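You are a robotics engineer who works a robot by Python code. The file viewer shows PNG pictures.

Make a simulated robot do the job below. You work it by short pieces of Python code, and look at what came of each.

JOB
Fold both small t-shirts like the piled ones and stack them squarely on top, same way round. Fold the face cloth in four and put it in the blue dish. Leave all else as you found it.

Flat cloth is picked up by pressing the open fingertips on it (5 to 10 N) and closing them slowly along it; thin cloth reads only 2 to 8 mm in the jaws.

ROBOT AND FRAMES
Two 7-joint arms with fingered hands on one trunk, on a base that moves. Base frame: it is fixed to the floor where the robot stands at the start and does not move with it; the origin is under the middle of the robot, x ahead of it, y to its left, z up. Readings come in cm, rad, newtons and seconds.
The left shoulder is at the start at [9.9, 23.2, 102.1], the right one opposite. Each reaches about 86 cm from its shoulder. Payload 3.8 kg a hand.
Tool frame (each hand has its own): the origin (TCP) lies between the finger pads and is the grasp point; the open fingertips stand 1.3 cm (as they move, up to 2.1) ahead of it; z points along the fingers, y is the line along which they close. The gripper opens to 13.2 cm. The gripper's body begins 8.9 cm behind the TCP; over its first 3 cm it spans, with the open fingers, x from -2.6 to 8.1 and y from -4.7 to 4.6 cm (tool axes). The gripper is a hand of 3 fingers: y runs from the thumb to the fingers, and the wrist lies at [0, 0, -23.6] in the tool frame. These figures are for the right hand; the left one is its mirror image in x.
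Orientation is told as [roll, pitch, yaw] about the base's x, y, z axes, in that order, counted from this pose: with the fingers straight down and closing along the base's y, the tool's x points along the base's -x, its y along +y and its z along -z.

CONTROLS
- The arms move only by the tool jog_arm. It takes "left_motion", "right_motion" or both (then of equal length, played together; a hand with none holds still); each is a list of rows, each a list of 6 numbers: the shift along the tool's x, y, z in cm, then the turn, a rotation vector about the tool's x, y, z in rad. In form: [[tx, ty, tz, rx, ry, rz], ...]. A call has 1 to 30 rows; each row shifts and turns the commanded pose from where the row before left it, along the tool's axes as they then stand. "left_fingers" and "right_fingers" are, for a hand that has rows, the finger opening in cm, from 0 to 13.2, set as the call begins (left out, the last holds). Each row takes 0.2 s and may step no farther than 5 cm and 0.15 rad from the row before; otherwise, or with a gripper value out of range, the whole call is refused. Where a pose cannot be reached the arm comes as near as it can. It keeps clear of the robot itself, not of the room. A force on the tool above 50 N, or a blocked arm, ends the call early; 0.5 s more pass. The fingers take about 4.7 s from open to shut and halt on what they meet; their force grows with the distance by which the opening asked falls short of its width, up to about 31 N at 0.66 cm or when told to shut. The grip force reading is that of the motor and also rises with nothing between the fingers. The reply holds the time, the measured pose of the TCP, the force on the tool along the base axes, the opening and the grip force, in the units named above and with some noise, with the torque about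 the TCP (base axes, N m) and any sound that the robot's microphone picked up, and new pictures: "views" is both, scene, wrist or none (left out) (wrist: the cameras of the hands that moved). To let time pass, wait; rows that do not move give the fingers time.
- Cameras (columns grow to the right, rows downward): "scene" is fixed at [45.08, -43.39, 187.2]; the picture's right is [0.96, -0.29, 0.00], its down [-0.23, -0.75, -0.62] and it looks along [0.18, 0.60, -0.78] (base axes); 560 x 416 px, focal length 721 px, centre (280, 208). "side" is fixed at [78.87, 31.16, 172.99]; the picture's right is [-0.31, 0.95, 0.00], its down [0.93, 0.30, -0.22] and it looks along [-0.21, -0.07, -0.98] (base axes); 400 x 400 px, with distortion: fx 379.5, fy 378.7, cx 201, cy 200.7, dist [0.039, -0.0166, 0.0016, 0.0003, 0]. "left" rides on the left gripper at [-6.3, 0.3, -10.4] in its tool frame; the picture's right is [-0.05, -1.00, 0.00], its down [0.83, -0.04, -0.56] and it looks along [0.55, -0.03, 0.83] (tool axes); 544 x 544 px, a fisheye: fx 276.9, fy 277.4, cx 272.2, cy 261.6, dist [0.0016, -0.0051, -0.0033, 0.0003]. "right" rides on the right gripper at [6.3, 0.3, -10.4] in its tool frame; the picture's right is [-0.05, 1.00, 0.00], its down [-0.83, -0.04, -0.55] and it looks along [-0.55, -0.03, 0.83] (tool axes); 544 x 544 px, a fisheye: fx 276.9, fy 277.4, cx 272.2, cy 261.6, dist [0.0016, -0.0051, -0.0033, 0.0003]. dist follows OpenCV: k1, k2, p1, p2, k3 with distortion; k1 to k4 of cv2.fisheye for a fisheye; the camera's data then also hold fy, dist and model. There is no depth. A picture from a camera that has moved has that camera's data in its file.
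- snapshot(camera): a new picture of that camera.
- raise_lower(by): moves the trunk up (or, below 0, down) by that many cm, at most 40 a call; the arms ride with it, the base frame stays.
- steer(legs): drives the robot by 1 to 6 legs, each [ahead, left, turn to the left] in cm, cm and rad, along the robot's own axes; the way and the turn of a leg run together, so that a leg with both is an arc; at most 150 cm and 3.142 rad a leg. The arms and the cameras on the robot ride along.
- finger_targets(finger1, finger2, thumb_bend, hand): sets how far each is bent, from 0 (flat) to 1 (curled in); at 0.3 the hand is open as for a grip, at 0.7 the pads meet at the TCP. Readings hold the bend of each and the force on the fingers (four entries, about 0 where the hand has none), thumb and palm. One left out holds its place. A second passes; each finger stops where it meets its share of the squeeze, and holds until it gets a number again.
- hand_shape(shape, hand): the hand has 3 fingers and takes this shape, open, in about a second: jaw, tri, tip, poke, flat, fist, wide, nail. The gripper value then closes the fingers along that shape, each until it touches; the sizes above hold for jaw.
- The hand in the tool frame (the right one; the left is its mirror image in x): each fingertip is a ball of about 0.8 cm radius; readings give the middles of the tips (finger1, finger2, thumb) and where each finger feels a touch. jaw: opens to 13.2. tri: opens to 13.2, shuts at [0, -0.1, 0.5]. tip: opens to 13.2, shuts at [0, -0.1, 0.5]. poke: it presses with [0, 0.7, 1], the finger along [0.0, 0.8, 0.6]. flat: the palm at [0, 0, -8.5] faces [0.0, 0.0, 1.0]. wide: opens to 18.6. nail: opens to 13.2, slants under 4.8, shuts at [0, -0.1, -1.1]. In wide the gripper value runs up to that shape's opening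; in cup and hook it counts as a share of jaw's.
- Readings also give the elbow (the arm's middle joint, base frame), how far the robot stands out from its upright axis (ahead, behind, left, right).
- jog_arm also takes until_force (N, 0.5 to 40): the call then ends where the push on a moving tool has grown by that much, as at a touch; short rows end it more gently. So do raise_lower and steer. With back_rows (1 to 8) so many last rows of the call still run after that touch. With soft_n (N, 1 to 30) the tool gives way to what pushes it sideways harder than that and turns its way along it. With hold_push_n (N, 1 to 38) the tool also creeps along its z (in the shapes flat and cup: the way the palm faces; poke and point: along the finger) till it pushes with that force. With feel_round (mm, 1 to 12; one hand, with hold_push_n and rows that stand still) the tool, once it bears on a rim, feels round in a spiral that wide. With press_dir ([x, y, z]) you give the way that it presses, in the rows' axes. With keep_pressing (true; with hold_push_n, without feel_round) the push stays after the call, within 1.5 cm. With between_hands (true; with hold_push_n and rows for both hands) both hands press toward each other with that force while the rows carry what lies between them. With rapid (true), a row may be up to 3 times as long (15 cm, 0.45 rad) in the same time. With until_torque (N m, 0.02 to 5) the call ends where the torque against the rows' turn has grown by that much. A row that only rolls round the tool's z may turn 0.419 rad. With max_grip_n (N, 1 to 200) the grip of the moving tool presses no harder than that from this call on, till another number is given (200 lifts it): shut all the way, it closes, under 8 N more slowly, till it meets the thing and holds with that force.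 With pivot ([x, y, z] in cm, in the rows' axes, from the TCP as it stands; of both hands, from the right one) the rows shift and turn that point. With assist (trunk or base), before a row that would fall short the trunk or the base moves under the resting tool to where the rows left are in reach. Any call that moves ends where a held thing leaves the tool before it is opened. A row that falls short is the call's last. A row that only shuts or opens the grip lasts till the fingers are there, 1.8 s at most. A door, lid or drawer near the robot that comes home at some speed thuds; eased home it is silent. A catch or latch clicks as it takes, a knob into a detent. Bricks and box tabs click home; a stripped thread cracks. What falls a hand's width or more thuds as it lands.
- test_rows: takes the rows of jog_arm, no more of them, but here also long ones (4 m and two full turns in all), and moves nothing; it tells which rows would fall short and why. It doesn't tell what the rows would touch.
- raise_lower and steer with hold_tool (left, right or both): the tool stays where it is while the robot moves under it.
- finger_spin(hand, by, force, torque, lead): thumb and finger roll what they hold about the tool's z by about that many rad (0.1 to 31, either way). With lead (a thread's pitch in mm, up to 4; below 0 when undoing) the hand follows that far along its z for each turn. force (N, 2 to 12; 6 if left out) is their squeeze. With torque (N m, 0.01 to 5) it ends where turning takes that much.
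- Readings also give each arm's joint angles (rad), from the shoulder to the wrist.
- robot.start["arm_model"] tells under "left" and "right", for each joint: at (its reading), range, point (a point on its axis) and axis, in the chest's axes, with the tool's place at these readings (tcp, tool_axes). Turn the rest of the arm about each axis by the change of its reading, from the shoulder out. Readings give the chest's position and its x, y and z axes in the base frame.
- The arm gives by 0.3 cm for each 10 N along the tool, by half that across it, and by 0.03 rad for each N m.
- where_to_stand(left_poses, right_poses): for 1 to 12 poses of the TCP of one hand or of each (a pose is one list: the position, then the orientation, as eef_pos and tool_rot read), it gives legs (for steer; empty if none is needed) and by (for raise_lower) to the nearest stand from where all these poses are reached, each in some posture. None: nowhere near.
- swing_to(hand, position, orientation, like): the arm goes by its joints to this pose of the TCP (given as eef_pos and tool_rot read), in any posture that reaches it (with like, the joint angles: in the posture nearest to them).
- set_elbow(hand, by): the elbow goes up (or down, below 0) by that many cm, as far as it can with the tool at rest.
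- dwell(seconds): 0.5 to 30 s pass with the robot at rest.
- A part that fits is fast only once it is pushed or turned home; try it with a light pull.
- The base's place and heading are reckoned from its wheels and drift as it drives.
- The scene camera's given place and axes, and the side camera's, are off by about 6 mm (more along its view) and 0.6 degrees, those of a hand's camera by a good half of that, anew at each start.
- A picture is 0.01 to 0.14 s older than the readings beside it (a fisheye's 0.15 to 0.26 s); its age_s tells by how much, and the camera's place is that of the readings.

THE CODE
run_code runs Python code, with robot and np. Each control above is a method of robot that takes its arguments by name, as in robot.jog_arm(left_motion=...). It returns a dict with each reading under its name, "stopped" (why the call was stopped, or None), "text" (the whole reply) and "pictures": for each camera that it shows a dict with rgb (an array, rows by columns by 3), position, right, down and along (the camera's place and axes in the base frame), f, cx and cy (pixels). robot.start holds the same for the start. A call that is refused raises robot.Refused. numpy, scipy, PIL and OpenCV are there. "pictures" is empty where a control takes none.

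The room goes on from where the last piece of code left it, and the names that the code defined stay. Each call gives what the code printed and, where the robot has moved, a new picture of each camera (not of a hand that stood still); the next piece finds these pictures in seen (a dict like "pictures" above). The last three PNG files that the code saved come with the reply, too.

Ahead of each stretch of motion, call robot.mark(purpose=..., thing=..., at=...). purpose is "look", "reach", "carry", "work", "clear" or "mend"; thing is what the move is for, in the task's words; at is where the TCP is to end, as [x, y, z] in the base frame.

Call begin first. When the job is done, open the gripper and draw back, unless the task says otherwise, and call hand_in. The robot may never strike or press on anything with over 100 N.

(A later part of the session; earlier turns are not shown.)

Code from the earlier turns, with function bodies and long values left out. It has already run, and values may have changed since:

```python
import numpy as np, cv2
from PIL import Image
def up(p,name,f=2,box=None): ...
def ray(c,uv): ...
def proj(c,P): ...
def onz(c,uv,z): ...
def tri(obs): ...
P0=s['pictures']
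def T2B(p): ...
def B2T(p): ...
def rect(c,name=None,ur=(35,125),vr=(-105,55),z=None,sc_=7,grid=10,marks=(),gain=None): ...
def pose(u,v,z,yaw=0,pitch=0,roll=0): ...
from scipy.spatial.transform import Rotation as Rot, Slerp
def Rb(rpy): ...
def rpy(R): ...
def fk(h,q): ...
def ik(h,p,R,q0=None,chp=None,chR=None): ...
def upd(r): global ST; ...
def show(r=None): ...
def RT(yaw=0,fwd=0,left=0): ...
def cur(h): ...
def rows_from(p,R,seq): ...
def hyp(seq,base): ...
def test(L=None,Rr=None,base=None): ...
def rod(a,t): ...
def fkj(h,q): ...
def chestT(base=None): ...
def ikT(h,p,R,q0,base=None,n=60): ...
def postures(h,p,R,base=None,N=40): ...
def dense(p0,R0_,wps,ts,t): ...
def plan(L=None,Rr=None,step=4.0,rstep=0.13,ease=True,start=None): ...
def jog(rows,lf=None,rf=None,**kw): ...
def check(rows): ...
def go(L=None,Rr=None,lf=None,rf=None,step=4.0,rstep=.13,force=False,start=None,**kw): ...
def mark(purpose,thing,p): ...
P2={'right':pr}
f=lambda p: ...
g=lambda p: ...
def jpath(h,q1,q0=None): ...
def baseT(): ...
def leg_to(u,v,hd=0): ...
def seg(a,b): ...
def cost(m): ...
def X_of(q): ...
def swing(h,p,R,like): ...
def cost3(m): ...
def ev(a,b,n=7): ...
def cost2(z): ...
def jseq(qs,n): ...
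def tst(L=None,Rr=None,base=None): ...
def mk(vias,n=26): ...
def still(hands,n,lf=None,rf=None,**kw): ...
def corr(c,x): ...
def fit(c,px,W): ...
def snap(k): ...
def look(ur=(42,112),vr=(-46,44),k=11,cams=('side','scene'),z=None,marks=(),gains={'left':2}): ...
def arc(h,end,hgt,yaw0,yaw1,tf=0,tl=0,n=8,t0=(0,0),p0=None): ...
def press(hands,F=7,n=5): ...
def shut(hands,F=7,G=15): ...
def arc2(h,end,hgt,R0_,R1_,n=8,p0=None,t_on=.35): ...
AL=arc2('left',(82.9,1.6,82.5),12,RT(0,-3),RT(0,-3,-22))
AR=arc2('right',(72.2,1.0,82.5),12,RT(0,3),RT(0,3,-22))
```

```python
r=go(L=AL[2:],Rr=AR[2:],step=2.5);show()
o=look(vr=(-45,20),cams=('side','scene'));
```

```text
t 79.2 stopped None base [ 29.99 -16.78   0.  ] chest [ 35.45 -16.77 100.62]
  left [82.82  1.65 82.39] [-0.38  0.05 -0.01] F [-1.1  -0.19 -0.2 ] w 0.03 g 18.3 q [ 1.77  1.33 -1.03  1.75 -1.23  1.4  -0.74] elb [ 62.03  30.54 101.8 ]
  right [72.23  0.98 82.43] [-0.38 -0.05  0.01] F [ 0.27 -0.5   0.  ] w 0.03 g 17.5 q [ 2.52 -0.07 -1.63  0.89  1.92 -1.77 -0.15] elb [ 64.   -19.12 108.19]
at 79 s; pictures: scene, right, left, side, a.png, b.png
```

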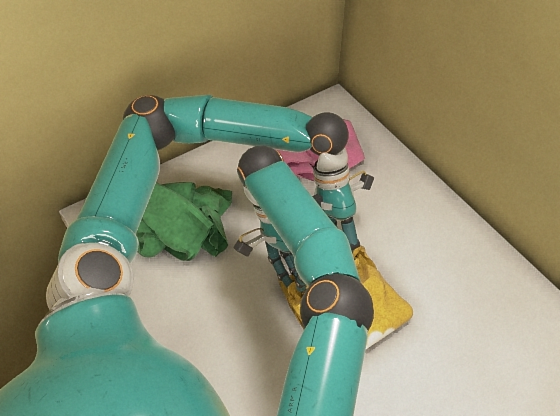

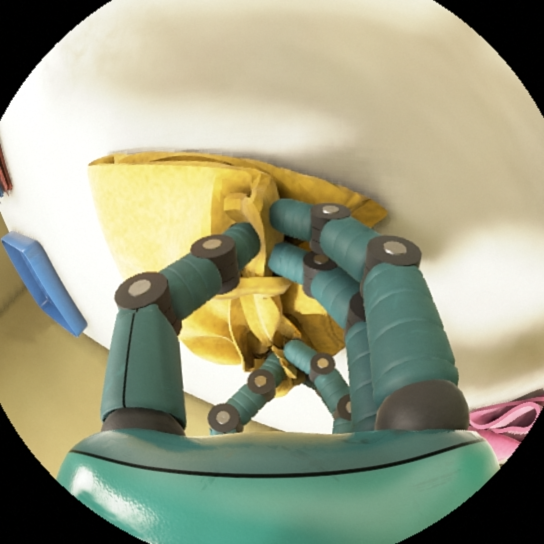

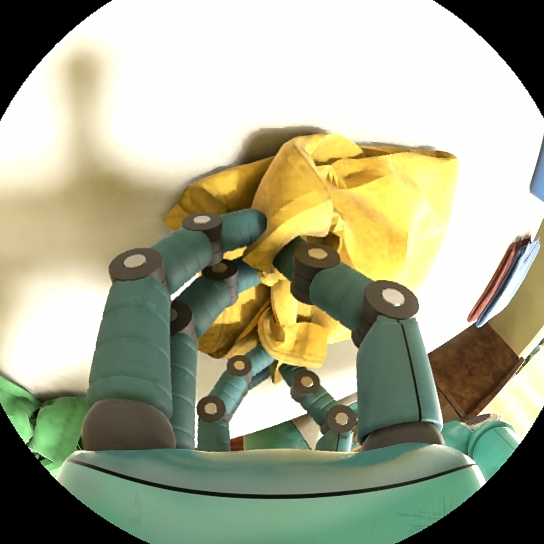

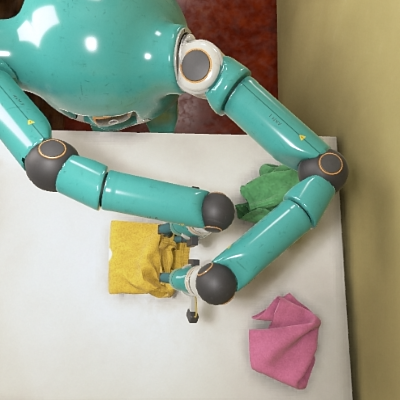

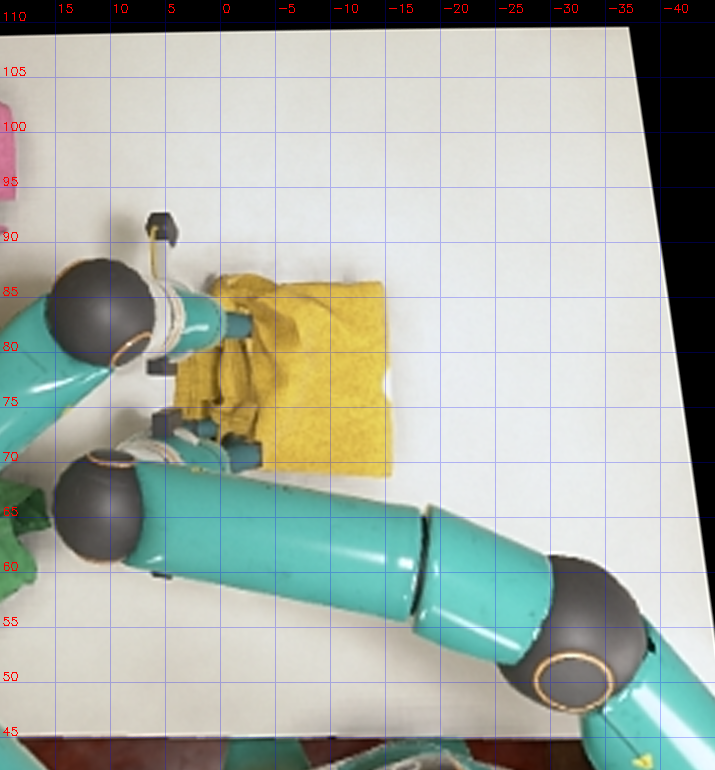

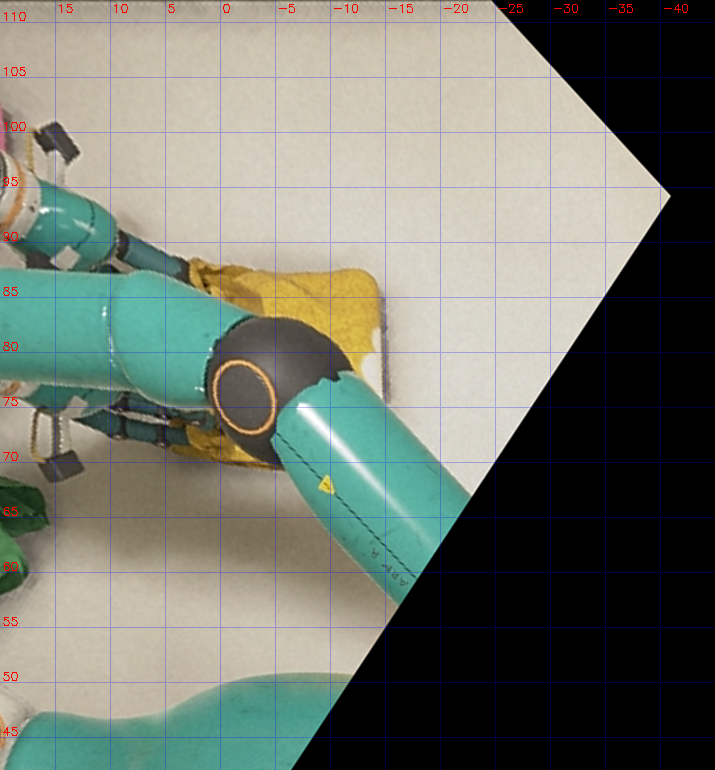

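```python
mark('clear','yellow t-shirt',(72.3,3,87))
r=still(['left','right'],1,lf=4.6,rf=4.6)
r=go(L=[((82.9,3.2,84.5),RT(0,-3,-15)),((83,3.5,88),RT(0,-3))],Rr=[((72.3,2.6,84.5),RT(0,3,-15)),((72.3,3,88),RT(0,3))],step=2.5);show()
o=look(ur=(62,95),vr=(-22,14),k=22,cams=('left','right','side'),z=80);
```

```text
t 82.0 stopped None base [ 29.99 -16.78   0.  ] chest [ 35.45 -16.77 100.65]
  left [83.01  3.56 88.01] [0.01 0.05 0.01] F [-0.14 -0.48  0.2 ] w 4.64 g 0.2 q [ 2.04  1.21 -1.12  1.7  -1.37  1.79 -0.57] elb [ 65.59  26.13 105.72]
  right [72.23  3.06 87.96] [-0.01 -0.05 -0.  ] F [ 0.41 -0.02 -0.4 ] w 4.62 g 0.0 q [ 2.56  0.21 -1.5   1.24  1.95 -1.49 -0.02] elb [ 67.32 -26.49 112.99]
at 82 s; pictures: scene, right, left, side, a.png, b.png, c.png
```

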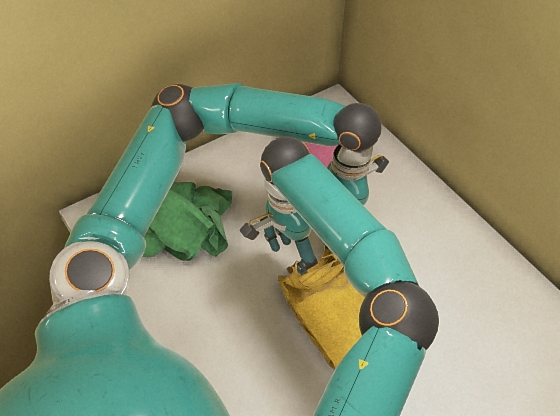

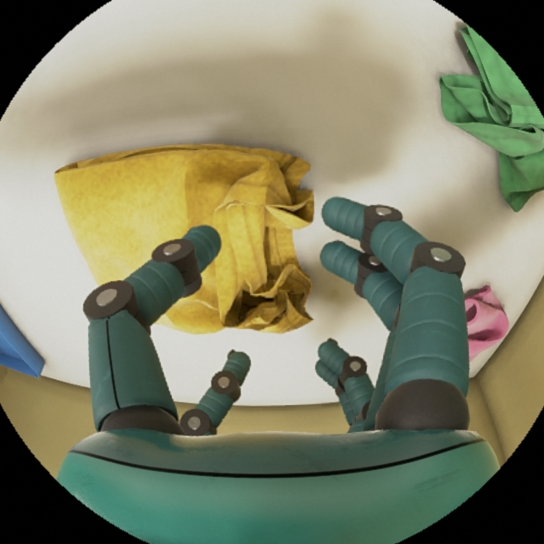

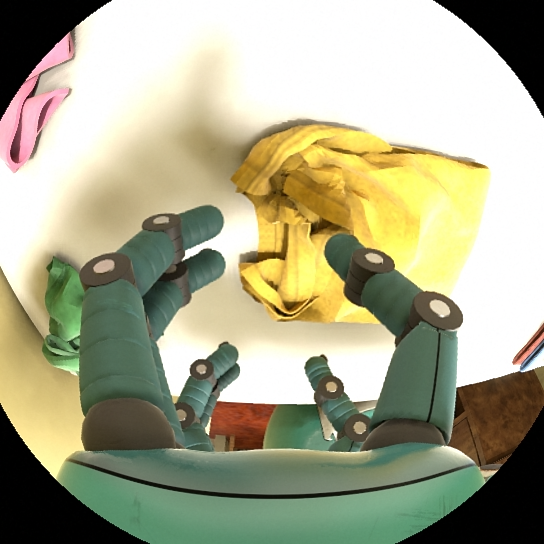

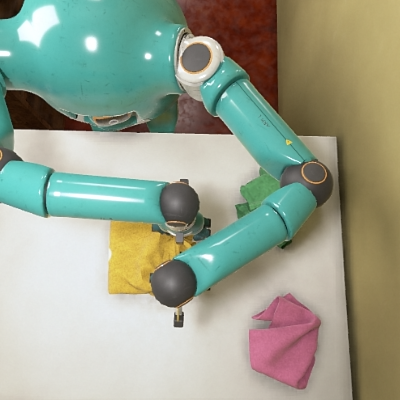

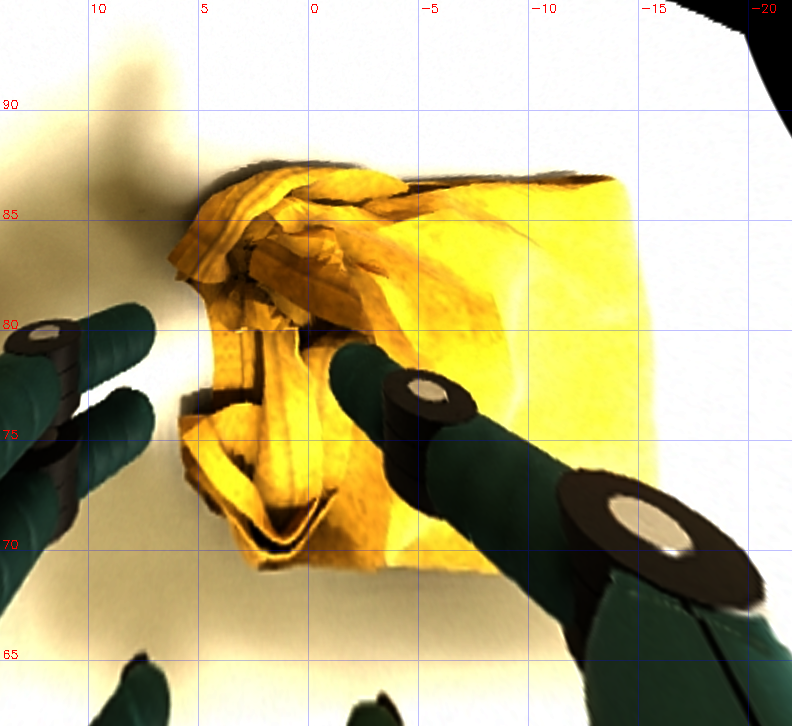

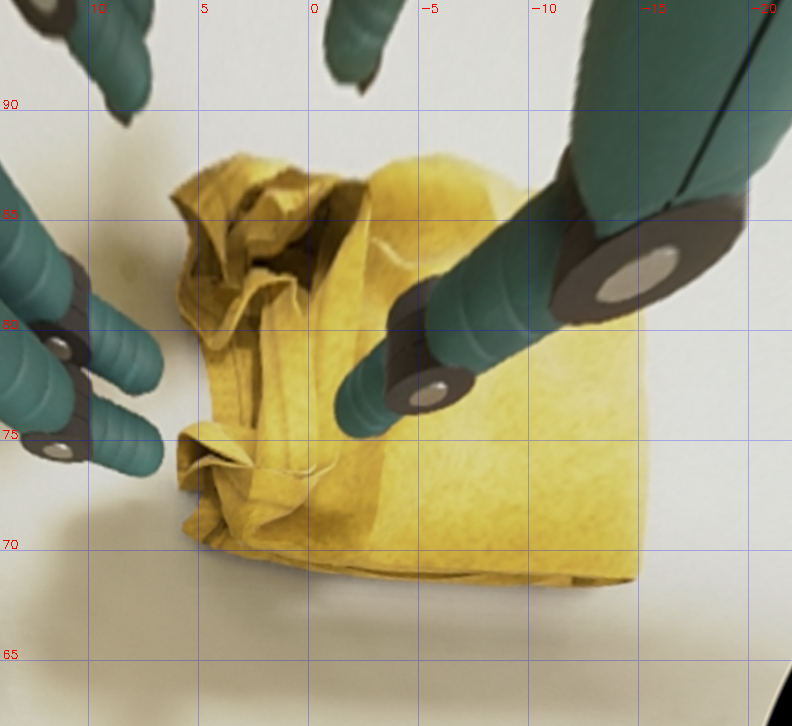

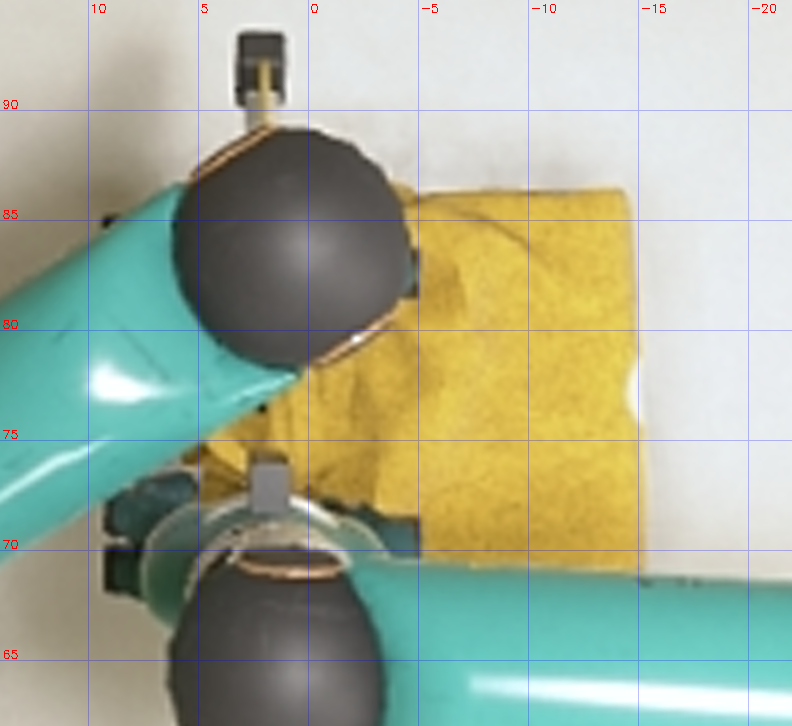

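```python
mark('reach','yellow t-shirt',(72.4,0.7,80.2))
r=go(L=[((83.0,1.2,84),RT(0,-2)),((83.0,0.9,81.2),RT(0,-2))],Rr=[((72.5,1.0,84),RT(0,2)),((72.5,0.6,81.2),RT(0,2))],lf=5.6,rf=5.6,step=1.6)
press(['left','right'],10,6);show()
up(snap('right'),'a.png',2.5,(100,110,440,410));up(snap('left'),'b.png',2.5,(110,110,450,410))
```

```text
t 85.4 stopped None base [ 29.9  -16.84   0.  ] chest [ 35.36 -16.83 100.66]
  left [82.91  0.77 80.08] [-0.01  0.03 -0.01] F [-0.31 -0.33 10.1 ] w 5.57 g 0.1 q [ 1.91  1.14 -1.16  1.76 -1.5   1.63 -0.52] elb [ 66.5   25.31 102.01]
  right [72.59  0.5  80.04] [-0.   -0.04  0.  ] F [ 0.28  0.23 10.5 ] w 5.55 g 0.0 q [ 2.44  0.26 -1.58  1.39  1.85 -1.35  0.02] elb [ 69.47 -28.72 109.31]
at 85 s; pictures: scene, right, left, side, a.png, b.png
```

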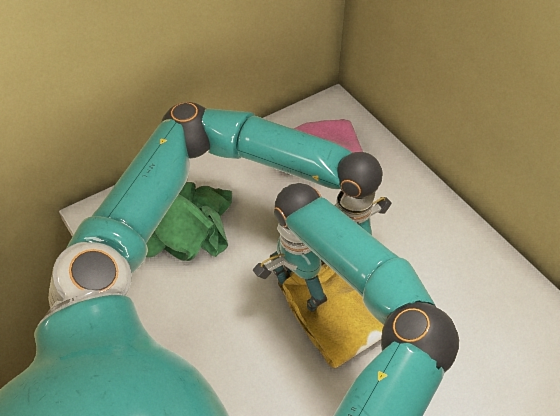

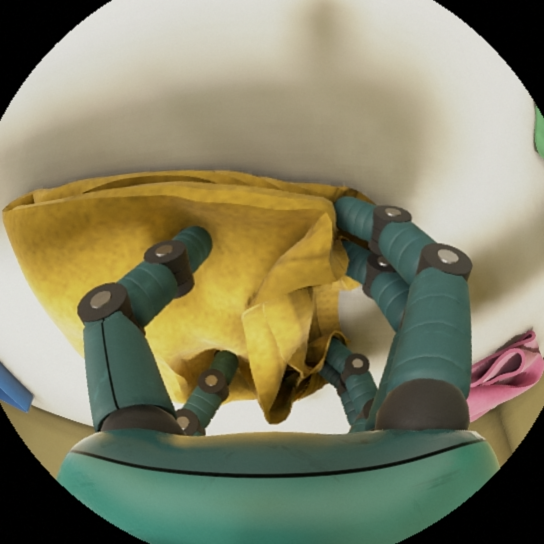

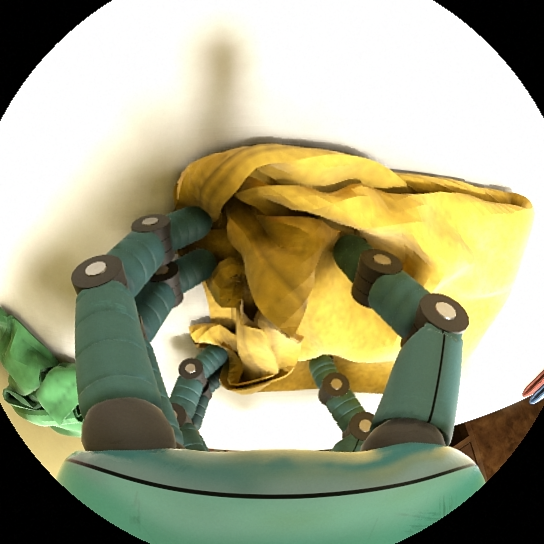

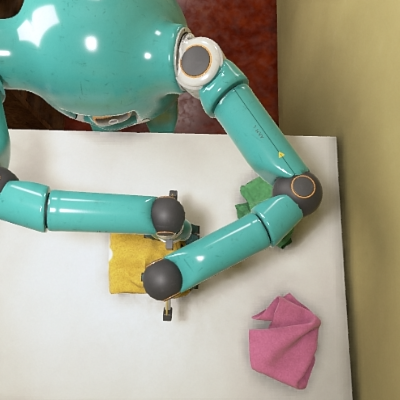

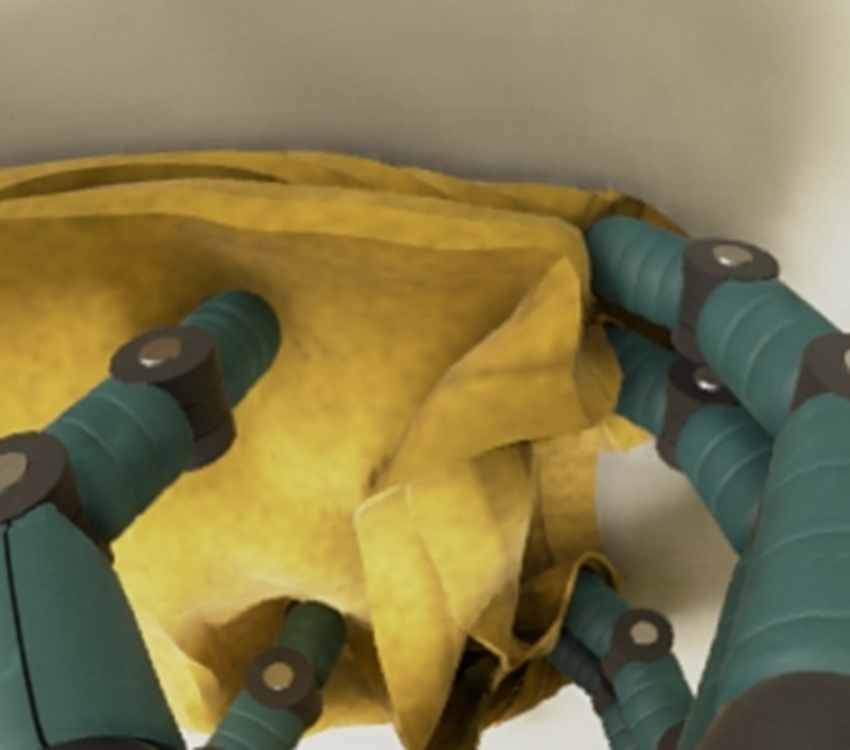

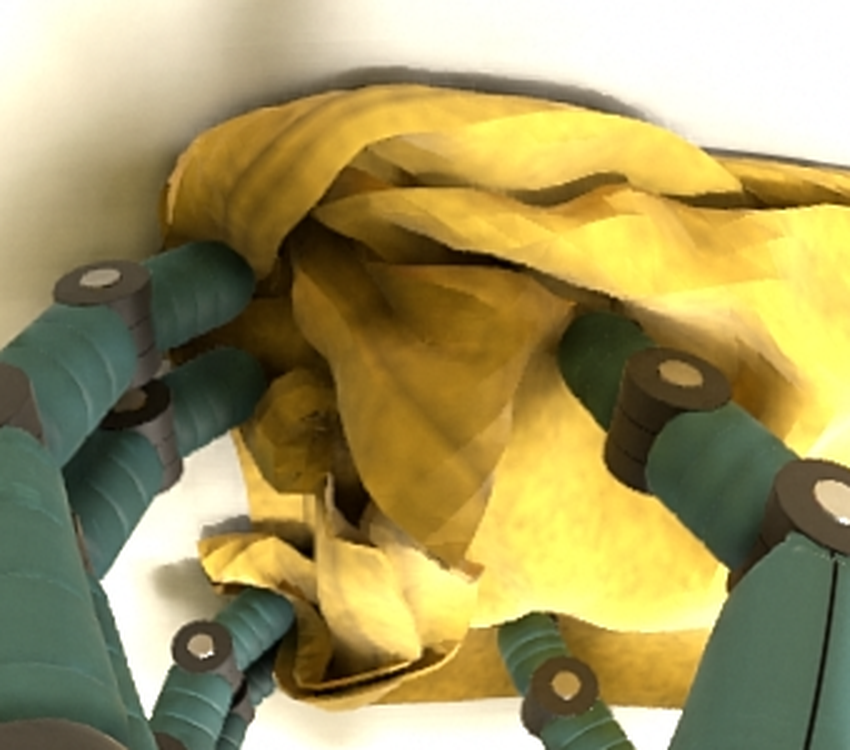

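```python
shut(['left','right'],10,26);show()
def draw(c,pts,f=2):
    im=cv2.resize(c['rgb'],None,fx=f,fy=f,interpolation=cv2.INTER_CUBIC);im=(255*(im/255.)**.6).astype(np.uint8)
    for p,uv in zip(pts,proj(c,T2B(np.array(pts,float)))):
        q=tuple(int(x) for x in (uv+.5)*f);cv2.circle(im,q,3,(0,255,255),-1);cv2.putText(im,'%g'%p[2],q,0,.4,(255,255,0),1)
    return im
pts=[(20.6,-58.6,z) for z in range(0,161,20)]
Image.fromarray(np.hstack([draw(P2['right'],pts)[300:1000,:400],draw(P0['right'],pts)[:700,:400]])).save('c.png')
up(snap('right'),'a.png',2.5,(100,110,440,410));up(snap('left'),'b.png',2.5,(110,110,450,410))
```

```text
left tips [[-1.21, 0.3, 0.12], [1.15, -0.43, 0.32], [0.03, -2.38, 0.2]] 1.58 26.2
right tips [[1.21, -0.47, 0.19], [-1.19, -0.4, 0.11], [-0.01, -2.74, 0.25]] 1.49 26.0
t 89.3 stopped None base [ 29.9  -16.87   0.  ] chest [ 35.36 -16.86 100.66]
  left [82.85  0.71 79.94] [-0.01  0.03 -0.01] F [-0.66 -2.2   8.9 ] w 1.58 g 26.2 q [ 1.91  1.14 -1.16  1.76 -1.5   1.63 -0.52] elb [ 66.54  25.43 101.92]
  right [72.62  0.44 79.95] [-0.   -0.04  0.  ] F [-0.05 -1.55  9.6 ] w 1.49 g 26.0 q [ 2.43  0.26 -1.59  1.38  1.85 -1.35  0.02] elb [ 69.57 -28.75 109.19]
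at 89 s; pictures: scene, right, left, side, c.png, a.png, b.png
```

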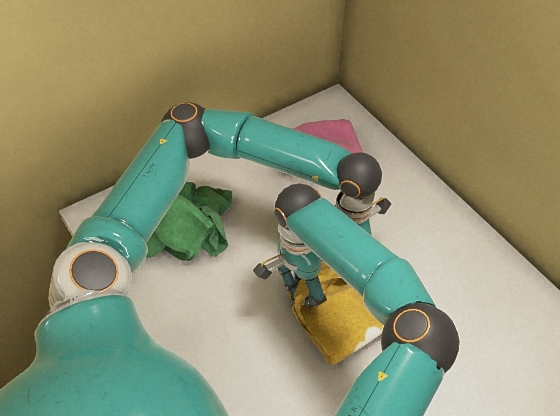

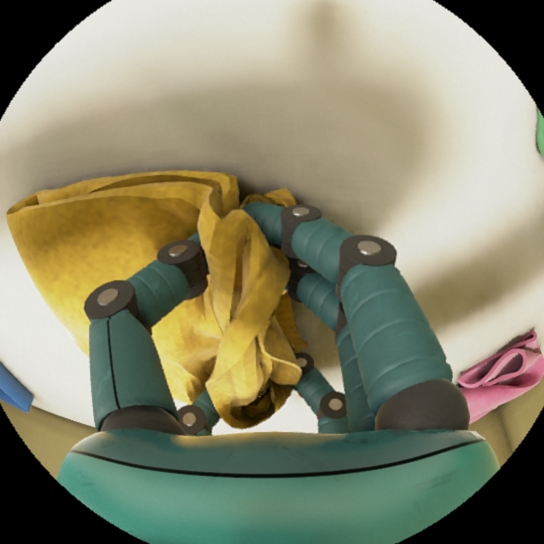

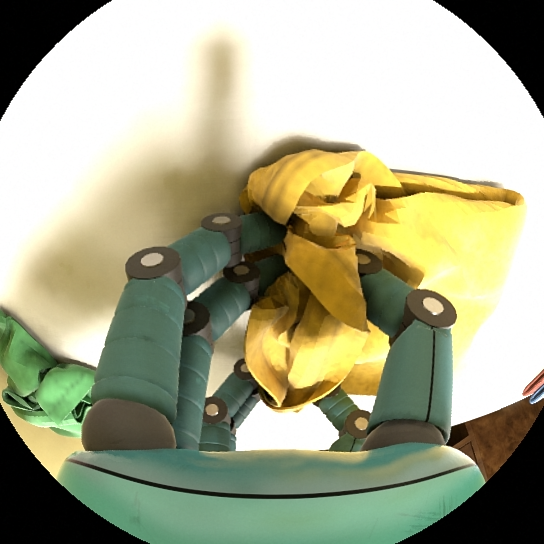

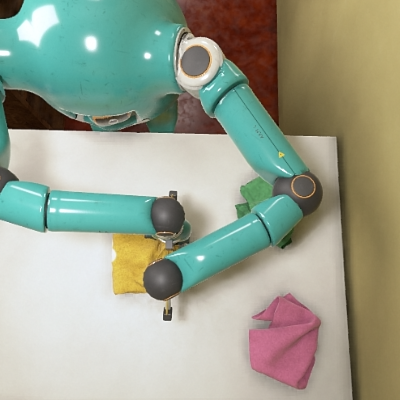

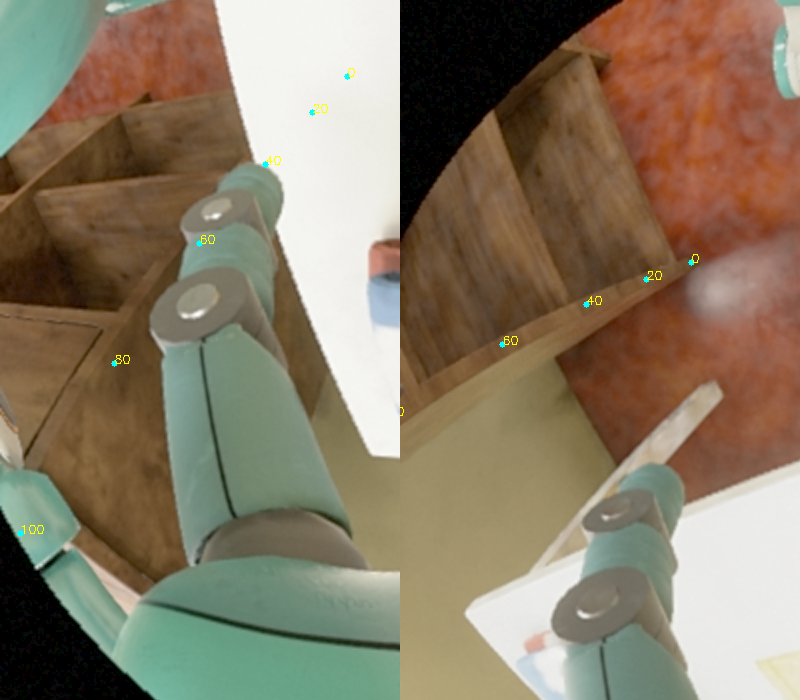

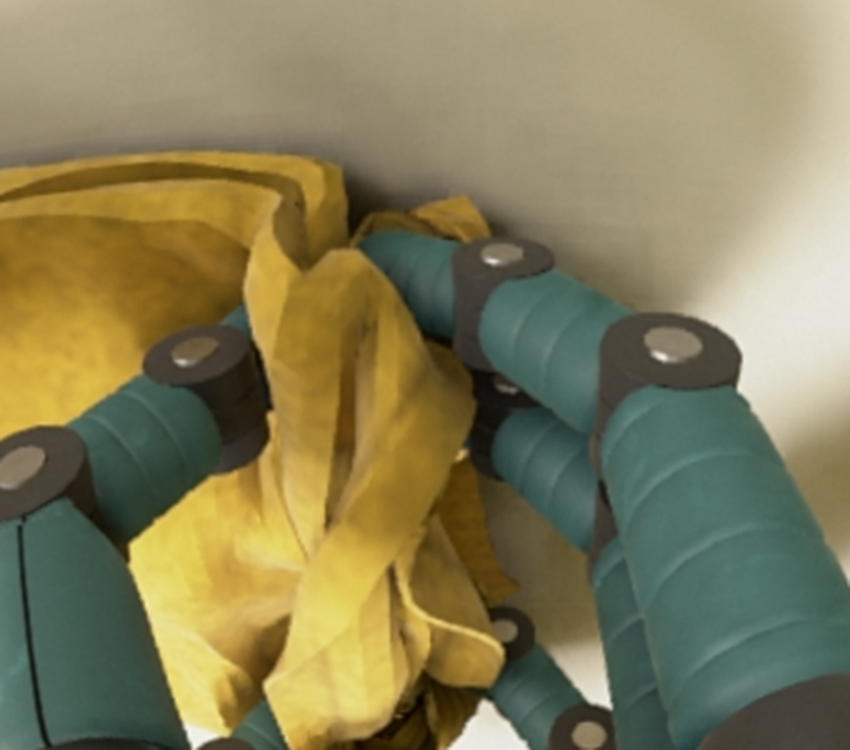

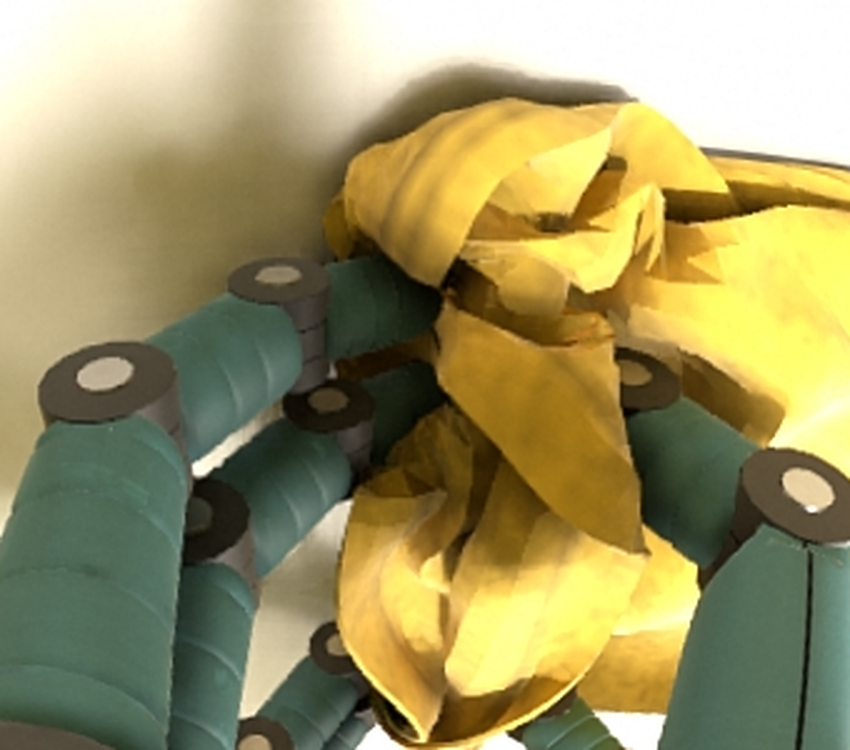

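```python
def pair(c,yaw,half=5.15,fwd=0,out=2):
    """left/right poses either side of centre c; yaw 0: left is far; fwd: tilt of fingers toward the thumb->finger direction"""
    Q=Rot.from_euler('z',np.radians(yaw)).as_matrix();e=Q@np.array([1.,0,0]);c=np.array(c,float)
    return (c+e*half,Q@RT(0,-out,fwd)),(c-e*half,Q@RT(0,out,fwd))
def pairs(lst,**kw):
    P=[pair(c,y,fwd=f,**kw) for c,y,f in lst];return [p[0] for p in P],[p[1] for p in P]
lift=[((77.7,-1,87),0,0),((77.7,-6,94.5),0,0),((77,-13,100),5,0),((72,-21,103),50,0),((65,-27,103),105,0)]
L1,R1=pairs(lift);print(tst(L1,R1))
for base in((26,-24,-.4),(26,-30,-.3),(24,-27,-.35)):
    L2,R2=pairs([((54,-55.4,103),90,0),((53,-55.4,99),90,0),((60,-55.4,94),90,10),((68,-55.4,85),90,25),((70,-55.4,92),90,10)])
    print(base,tst(L1+hyp(L2,base),R1+hyp(R2,base)),hyp(L2,base)[0][0],hyp(R2,base)[0][0])
mark('carry','yellow t-shirt',(68,-60.6,85))
r=go(L=L1[:2],Rr=R1[:2],step=2.5);show()
up(snap('right'),'a.png',2.5,(100,110,440,410));up(snap('left'),'b.png',2.5,(110,110,450,410))
```

```text
['every row is in reach']
(26, -24, -0.4) ['every row is in reach'] [ 65.94 -30.08 103.  ] [ 69.97 -39.56 103.  ]
(26, -30, -0.3) ['every row is in reach'] [ 62.66 -27.89 103.  ] [ 65.72 -37.72 103.  ]
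(24, -27, -0.35) ['every row is in reach'] [ 66.08 -28.36 103.  ] [ 69.63 -38.03 103.  ]
t 91.2 stopped None base [ 30.  -16.8   0. ] chest [ 35.46 -16.79 100.63]
  left [82.89 -6.06 94.  ] [0.01 0.04 0.  ] F [-0.35 -1.15 -0.6 ] w 1.42 g 26.1 q [ 2.3   0.99 -1.25  1.56 -1.26  1.8  -0.44] elb [ 68.66  18.61 110.59]
  right [72.58 -5.99 93.97] [ 0.01 -0.03 -0.  ] F [ 0.63  0.02 -0.5 ] w 1.39 g 25.7 q [ 2.6   0.53 -1.44  1.52  2.02 -1.54 -0.02] elb [ 68.55 -35.97 116.71]
at 92 s; pictures: scene, right, left, side, a.png, b.png
```

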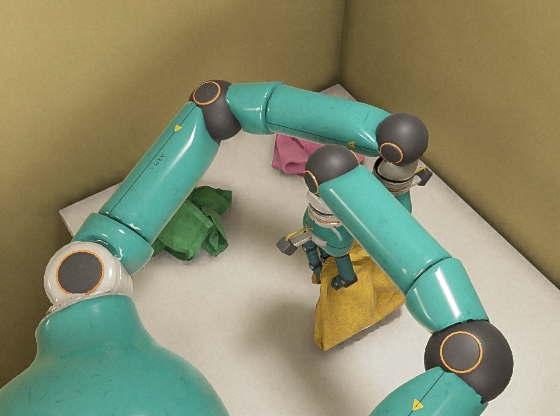

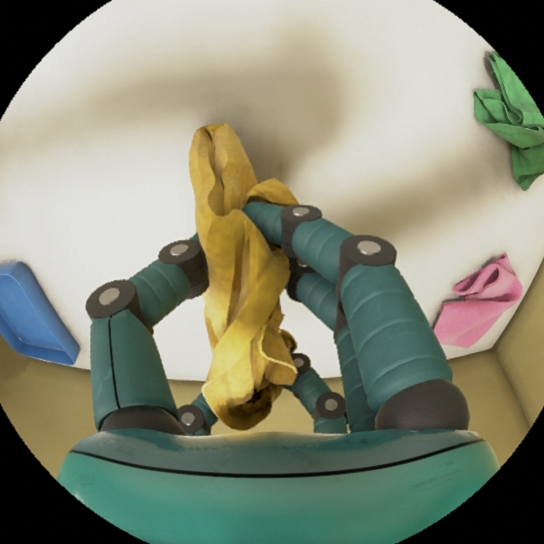

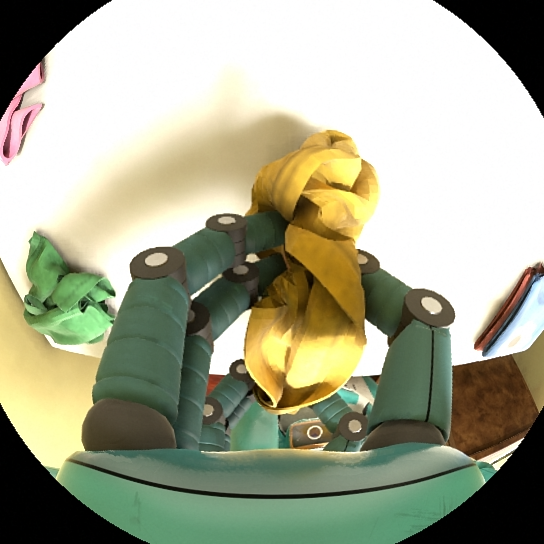

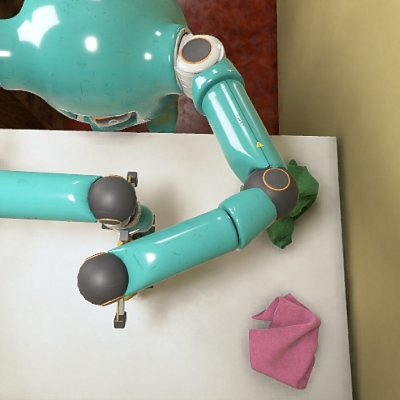

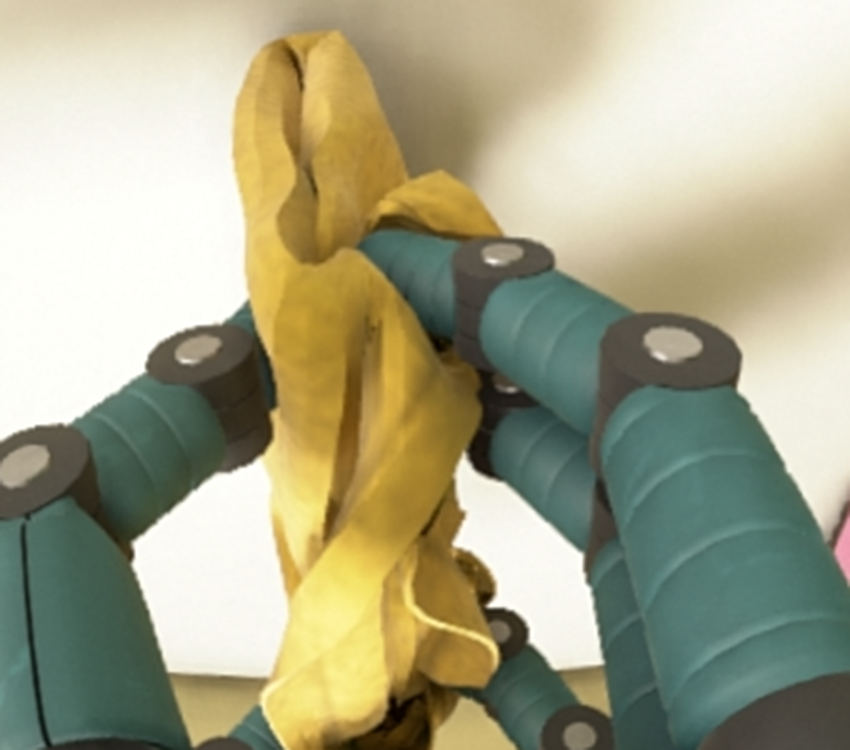

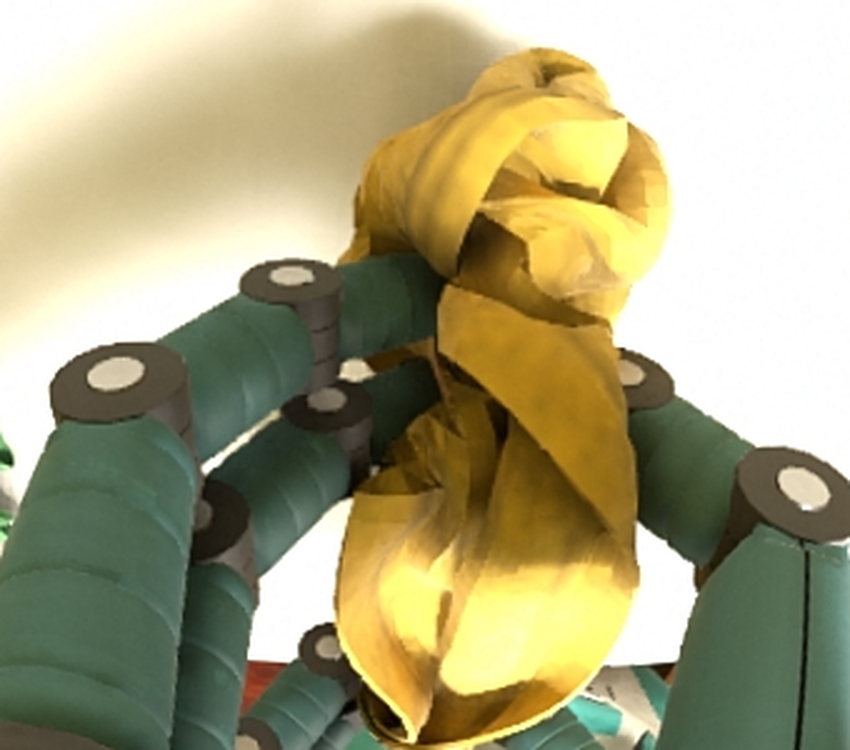

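```python
L1,R1=pairs([((76,-13,99),15,0),((72,-22,100.5),62,0),((68,-32,100.5),110,0)])
r=go(L=L1,Rr=R1,step=3.5,rstep=.12);show()
r=upd(robot.steer(legs=[leg_to(24,-27,-.35)]));show()
o=look(ur=(42,85),vr=(-75,-35),k=18,cams=('left','right'),z=82);
```

```text
t 96.6 stopped None base [ 29.98 -16.82   0.  ] chest [ 35.44 -16.81 100.63]
  left [ 66.2  -27.23 100.43] [-0.01  0.04  1.92] F [ 2.07 -3.55 -0.2 ] w 1.09 g 26.3 q [ 2.74  0.57 -1.38  1.61 -0.97  1.58  2.  ] elb [ 65.87   3.39 121.2 ]
  right [ 69.62 -36.86 100.56] [-0.   -0.03  1.92] F [-1.74  3.24 -0.9 ] w 1.3 g 25.7 q [ 2.32  1.43 -1.01  2.05  2.15 -1.89 -2.19] elb [ 59.93 -63.23 112.6 ]
t 102.1 stopped stopped in leg 1: the robot was blocked (the scanner: something stands in an arm's way); the commanded pose is now the measured one base [ 25.28 -25.22  -0.28] chest [ 30.52 -26.74 100.62]
  left [ 57.16 -45.48 100.41] [-0.01  0.04  1.64] F [ 0.3  -2.49 -0.5 ] w 1.09 g 25.5 q [ 2.74  0.57 -1.38  1.61 -0.97  1.57  2.  ] elb [ 65.27 -15.96 121.22]
  right [ 57.64 -55.52 100.5 ] [ 0.   -0.03  1.66] F [-0.66  1.97 -0.6 ] w 1.3 g 25.9 q [ 2.31  1.43 -1.01  2.04  2.16 -1.9  -2.21] elb [ 41.07 -78.13 112.52]
at 102 s; pictures: scene, right, left, side, a.png, b.png
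```

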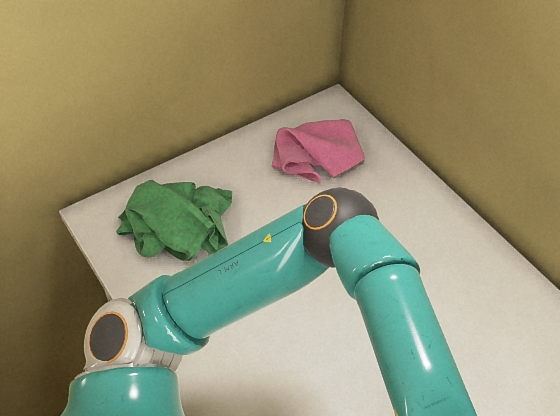

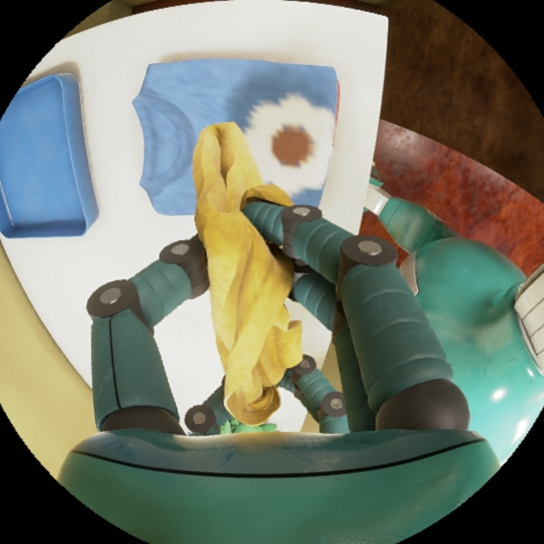

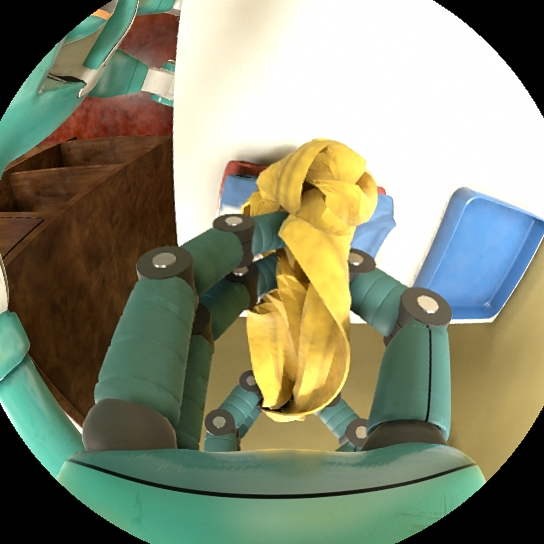

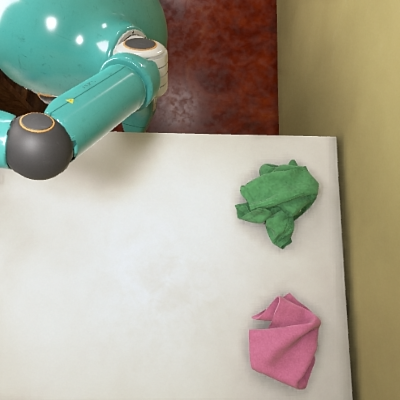

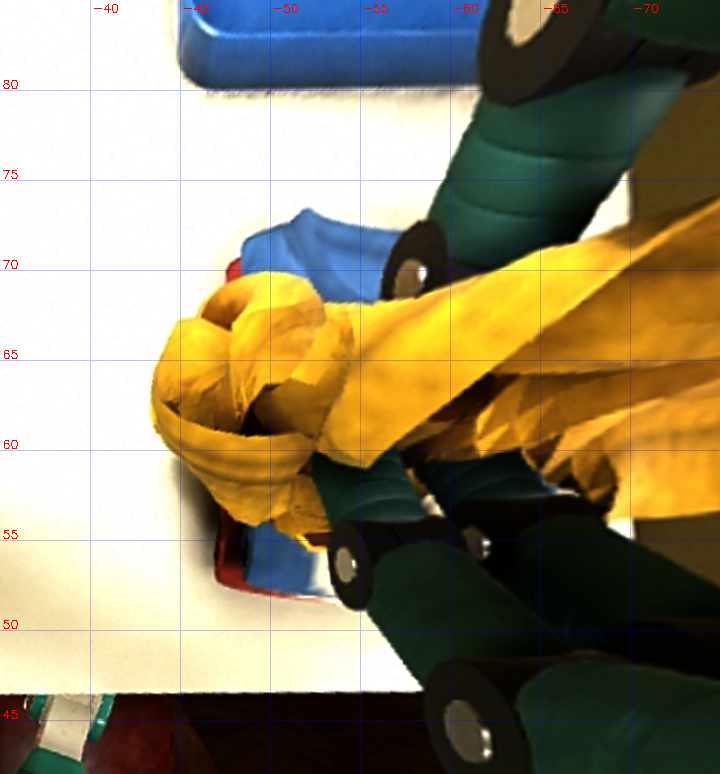

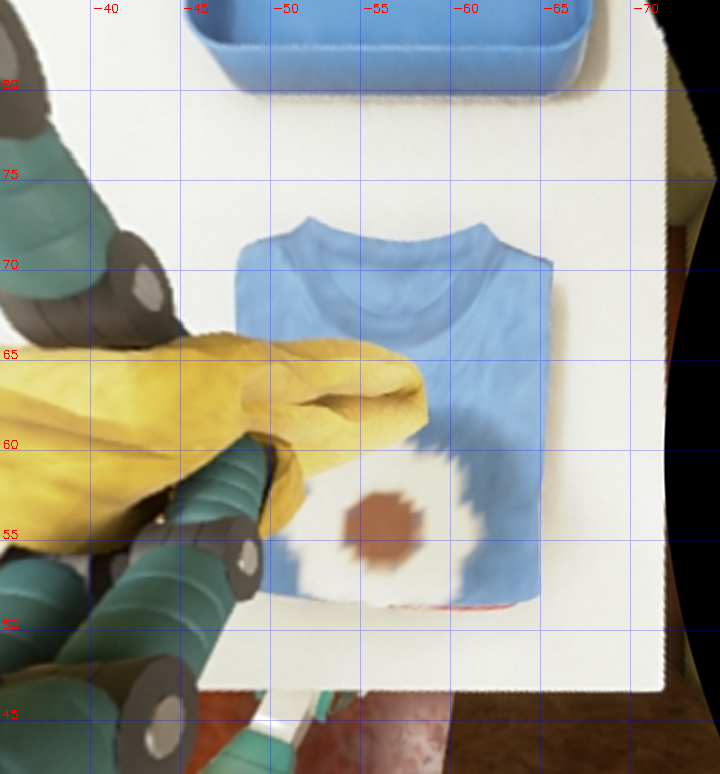

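```python
c=snap('right')
for z in(85,87,89):print(z,B2T(onz(c,[(220,128)],z)))
HF=dict(half=5.0)
LA,RA=pairs([((52,-56.3,99.5),90,0),((48.8,-56.8,97),89,0)],**HF)
LB,RB=pairs([((50,-56.8,95),89,5),((54.5,-56.8,93),89,15),((59,-56.8,89.7),89,26),((62.3,-56.8,85.8),89,35)],**HF)
print(tst(LA+LB,RA+RB));print(cur('left')[0],cur('right')[0],LA[0][0],RA[0][0])
```

```text
85 [[ 62.46 -58.49  85.  ]]
87 [[ 62.11 -58.77  87.  ]]
89 [[ 61.77 -59.05  89.  ]]
['every row is in reach']
[ 57.16 -45.48 100.41] [ 57.64 -55.52 100.5 ] [ 52.  -51.3  99.5] [ 52.  -61.3  99.5]
at 102 s; pictures: scene, side
```

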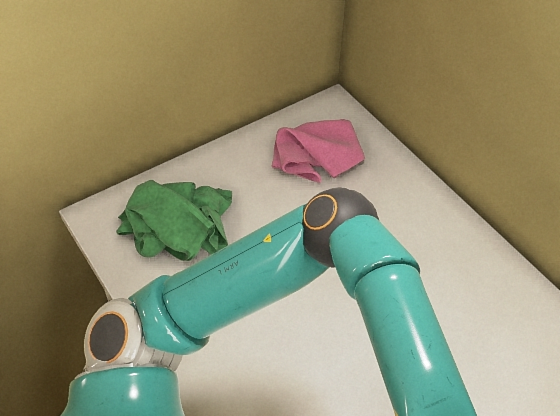

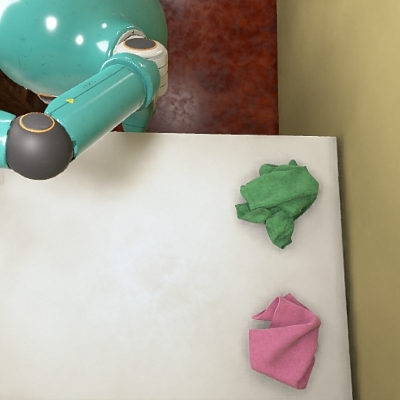

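```python
for tl in(16,10,6,0):
    LA,RA=pairs([((53,-55.5,99.5),91,tl*.5),((50,-56.8,97.3),89,tl)],**HF)
    LB,RB=pairs([((51.2,-56.8,95),89,tl+4),((55,-56.8,93),89,23),((59,-56.8,89.7),89,29),((62.3,-56.8,85.8),89,35)],**HF)
    t=tst(LA+LB,RA+RB);print(tl,t)
    if t==['every row is in reach']:break
r=go(L=LA,Rr=RA,step=2.2);show()
o=look(ur=(42,85),vr=(-75,-35),k=18,cams=('left','right'),z=83);
```

```text
16 ['every row is in reach']
t 103.6 stopped None base [ 25.27 -25.22  -0.28] chest [ 30.52 -26.74 100.62]
  left [ 50.06 -51.81  97.36] [0.28 0.04 1.56] F [-0.03 -2.18 -0.4 ] w 1.04 g 25.5 q [ 2.63  0.35 -1.32  1.41 -0.86  1.51  1.93] elb [ 64.78 -22.5  116.69]
  right [ 49.87 -61.77  97.33] [ 0.28 -0.04  1.55] F [-0.37  1.89 -0.1 ] w 1.26 g 25.9 q [ 2.17  1.65 -1.03  2.11  2.31 -2.   -2.25] elb [ 34.57 -80.88 110.62]
at 104 s; pictures: scene, right, left, side, a.png, b.png
```

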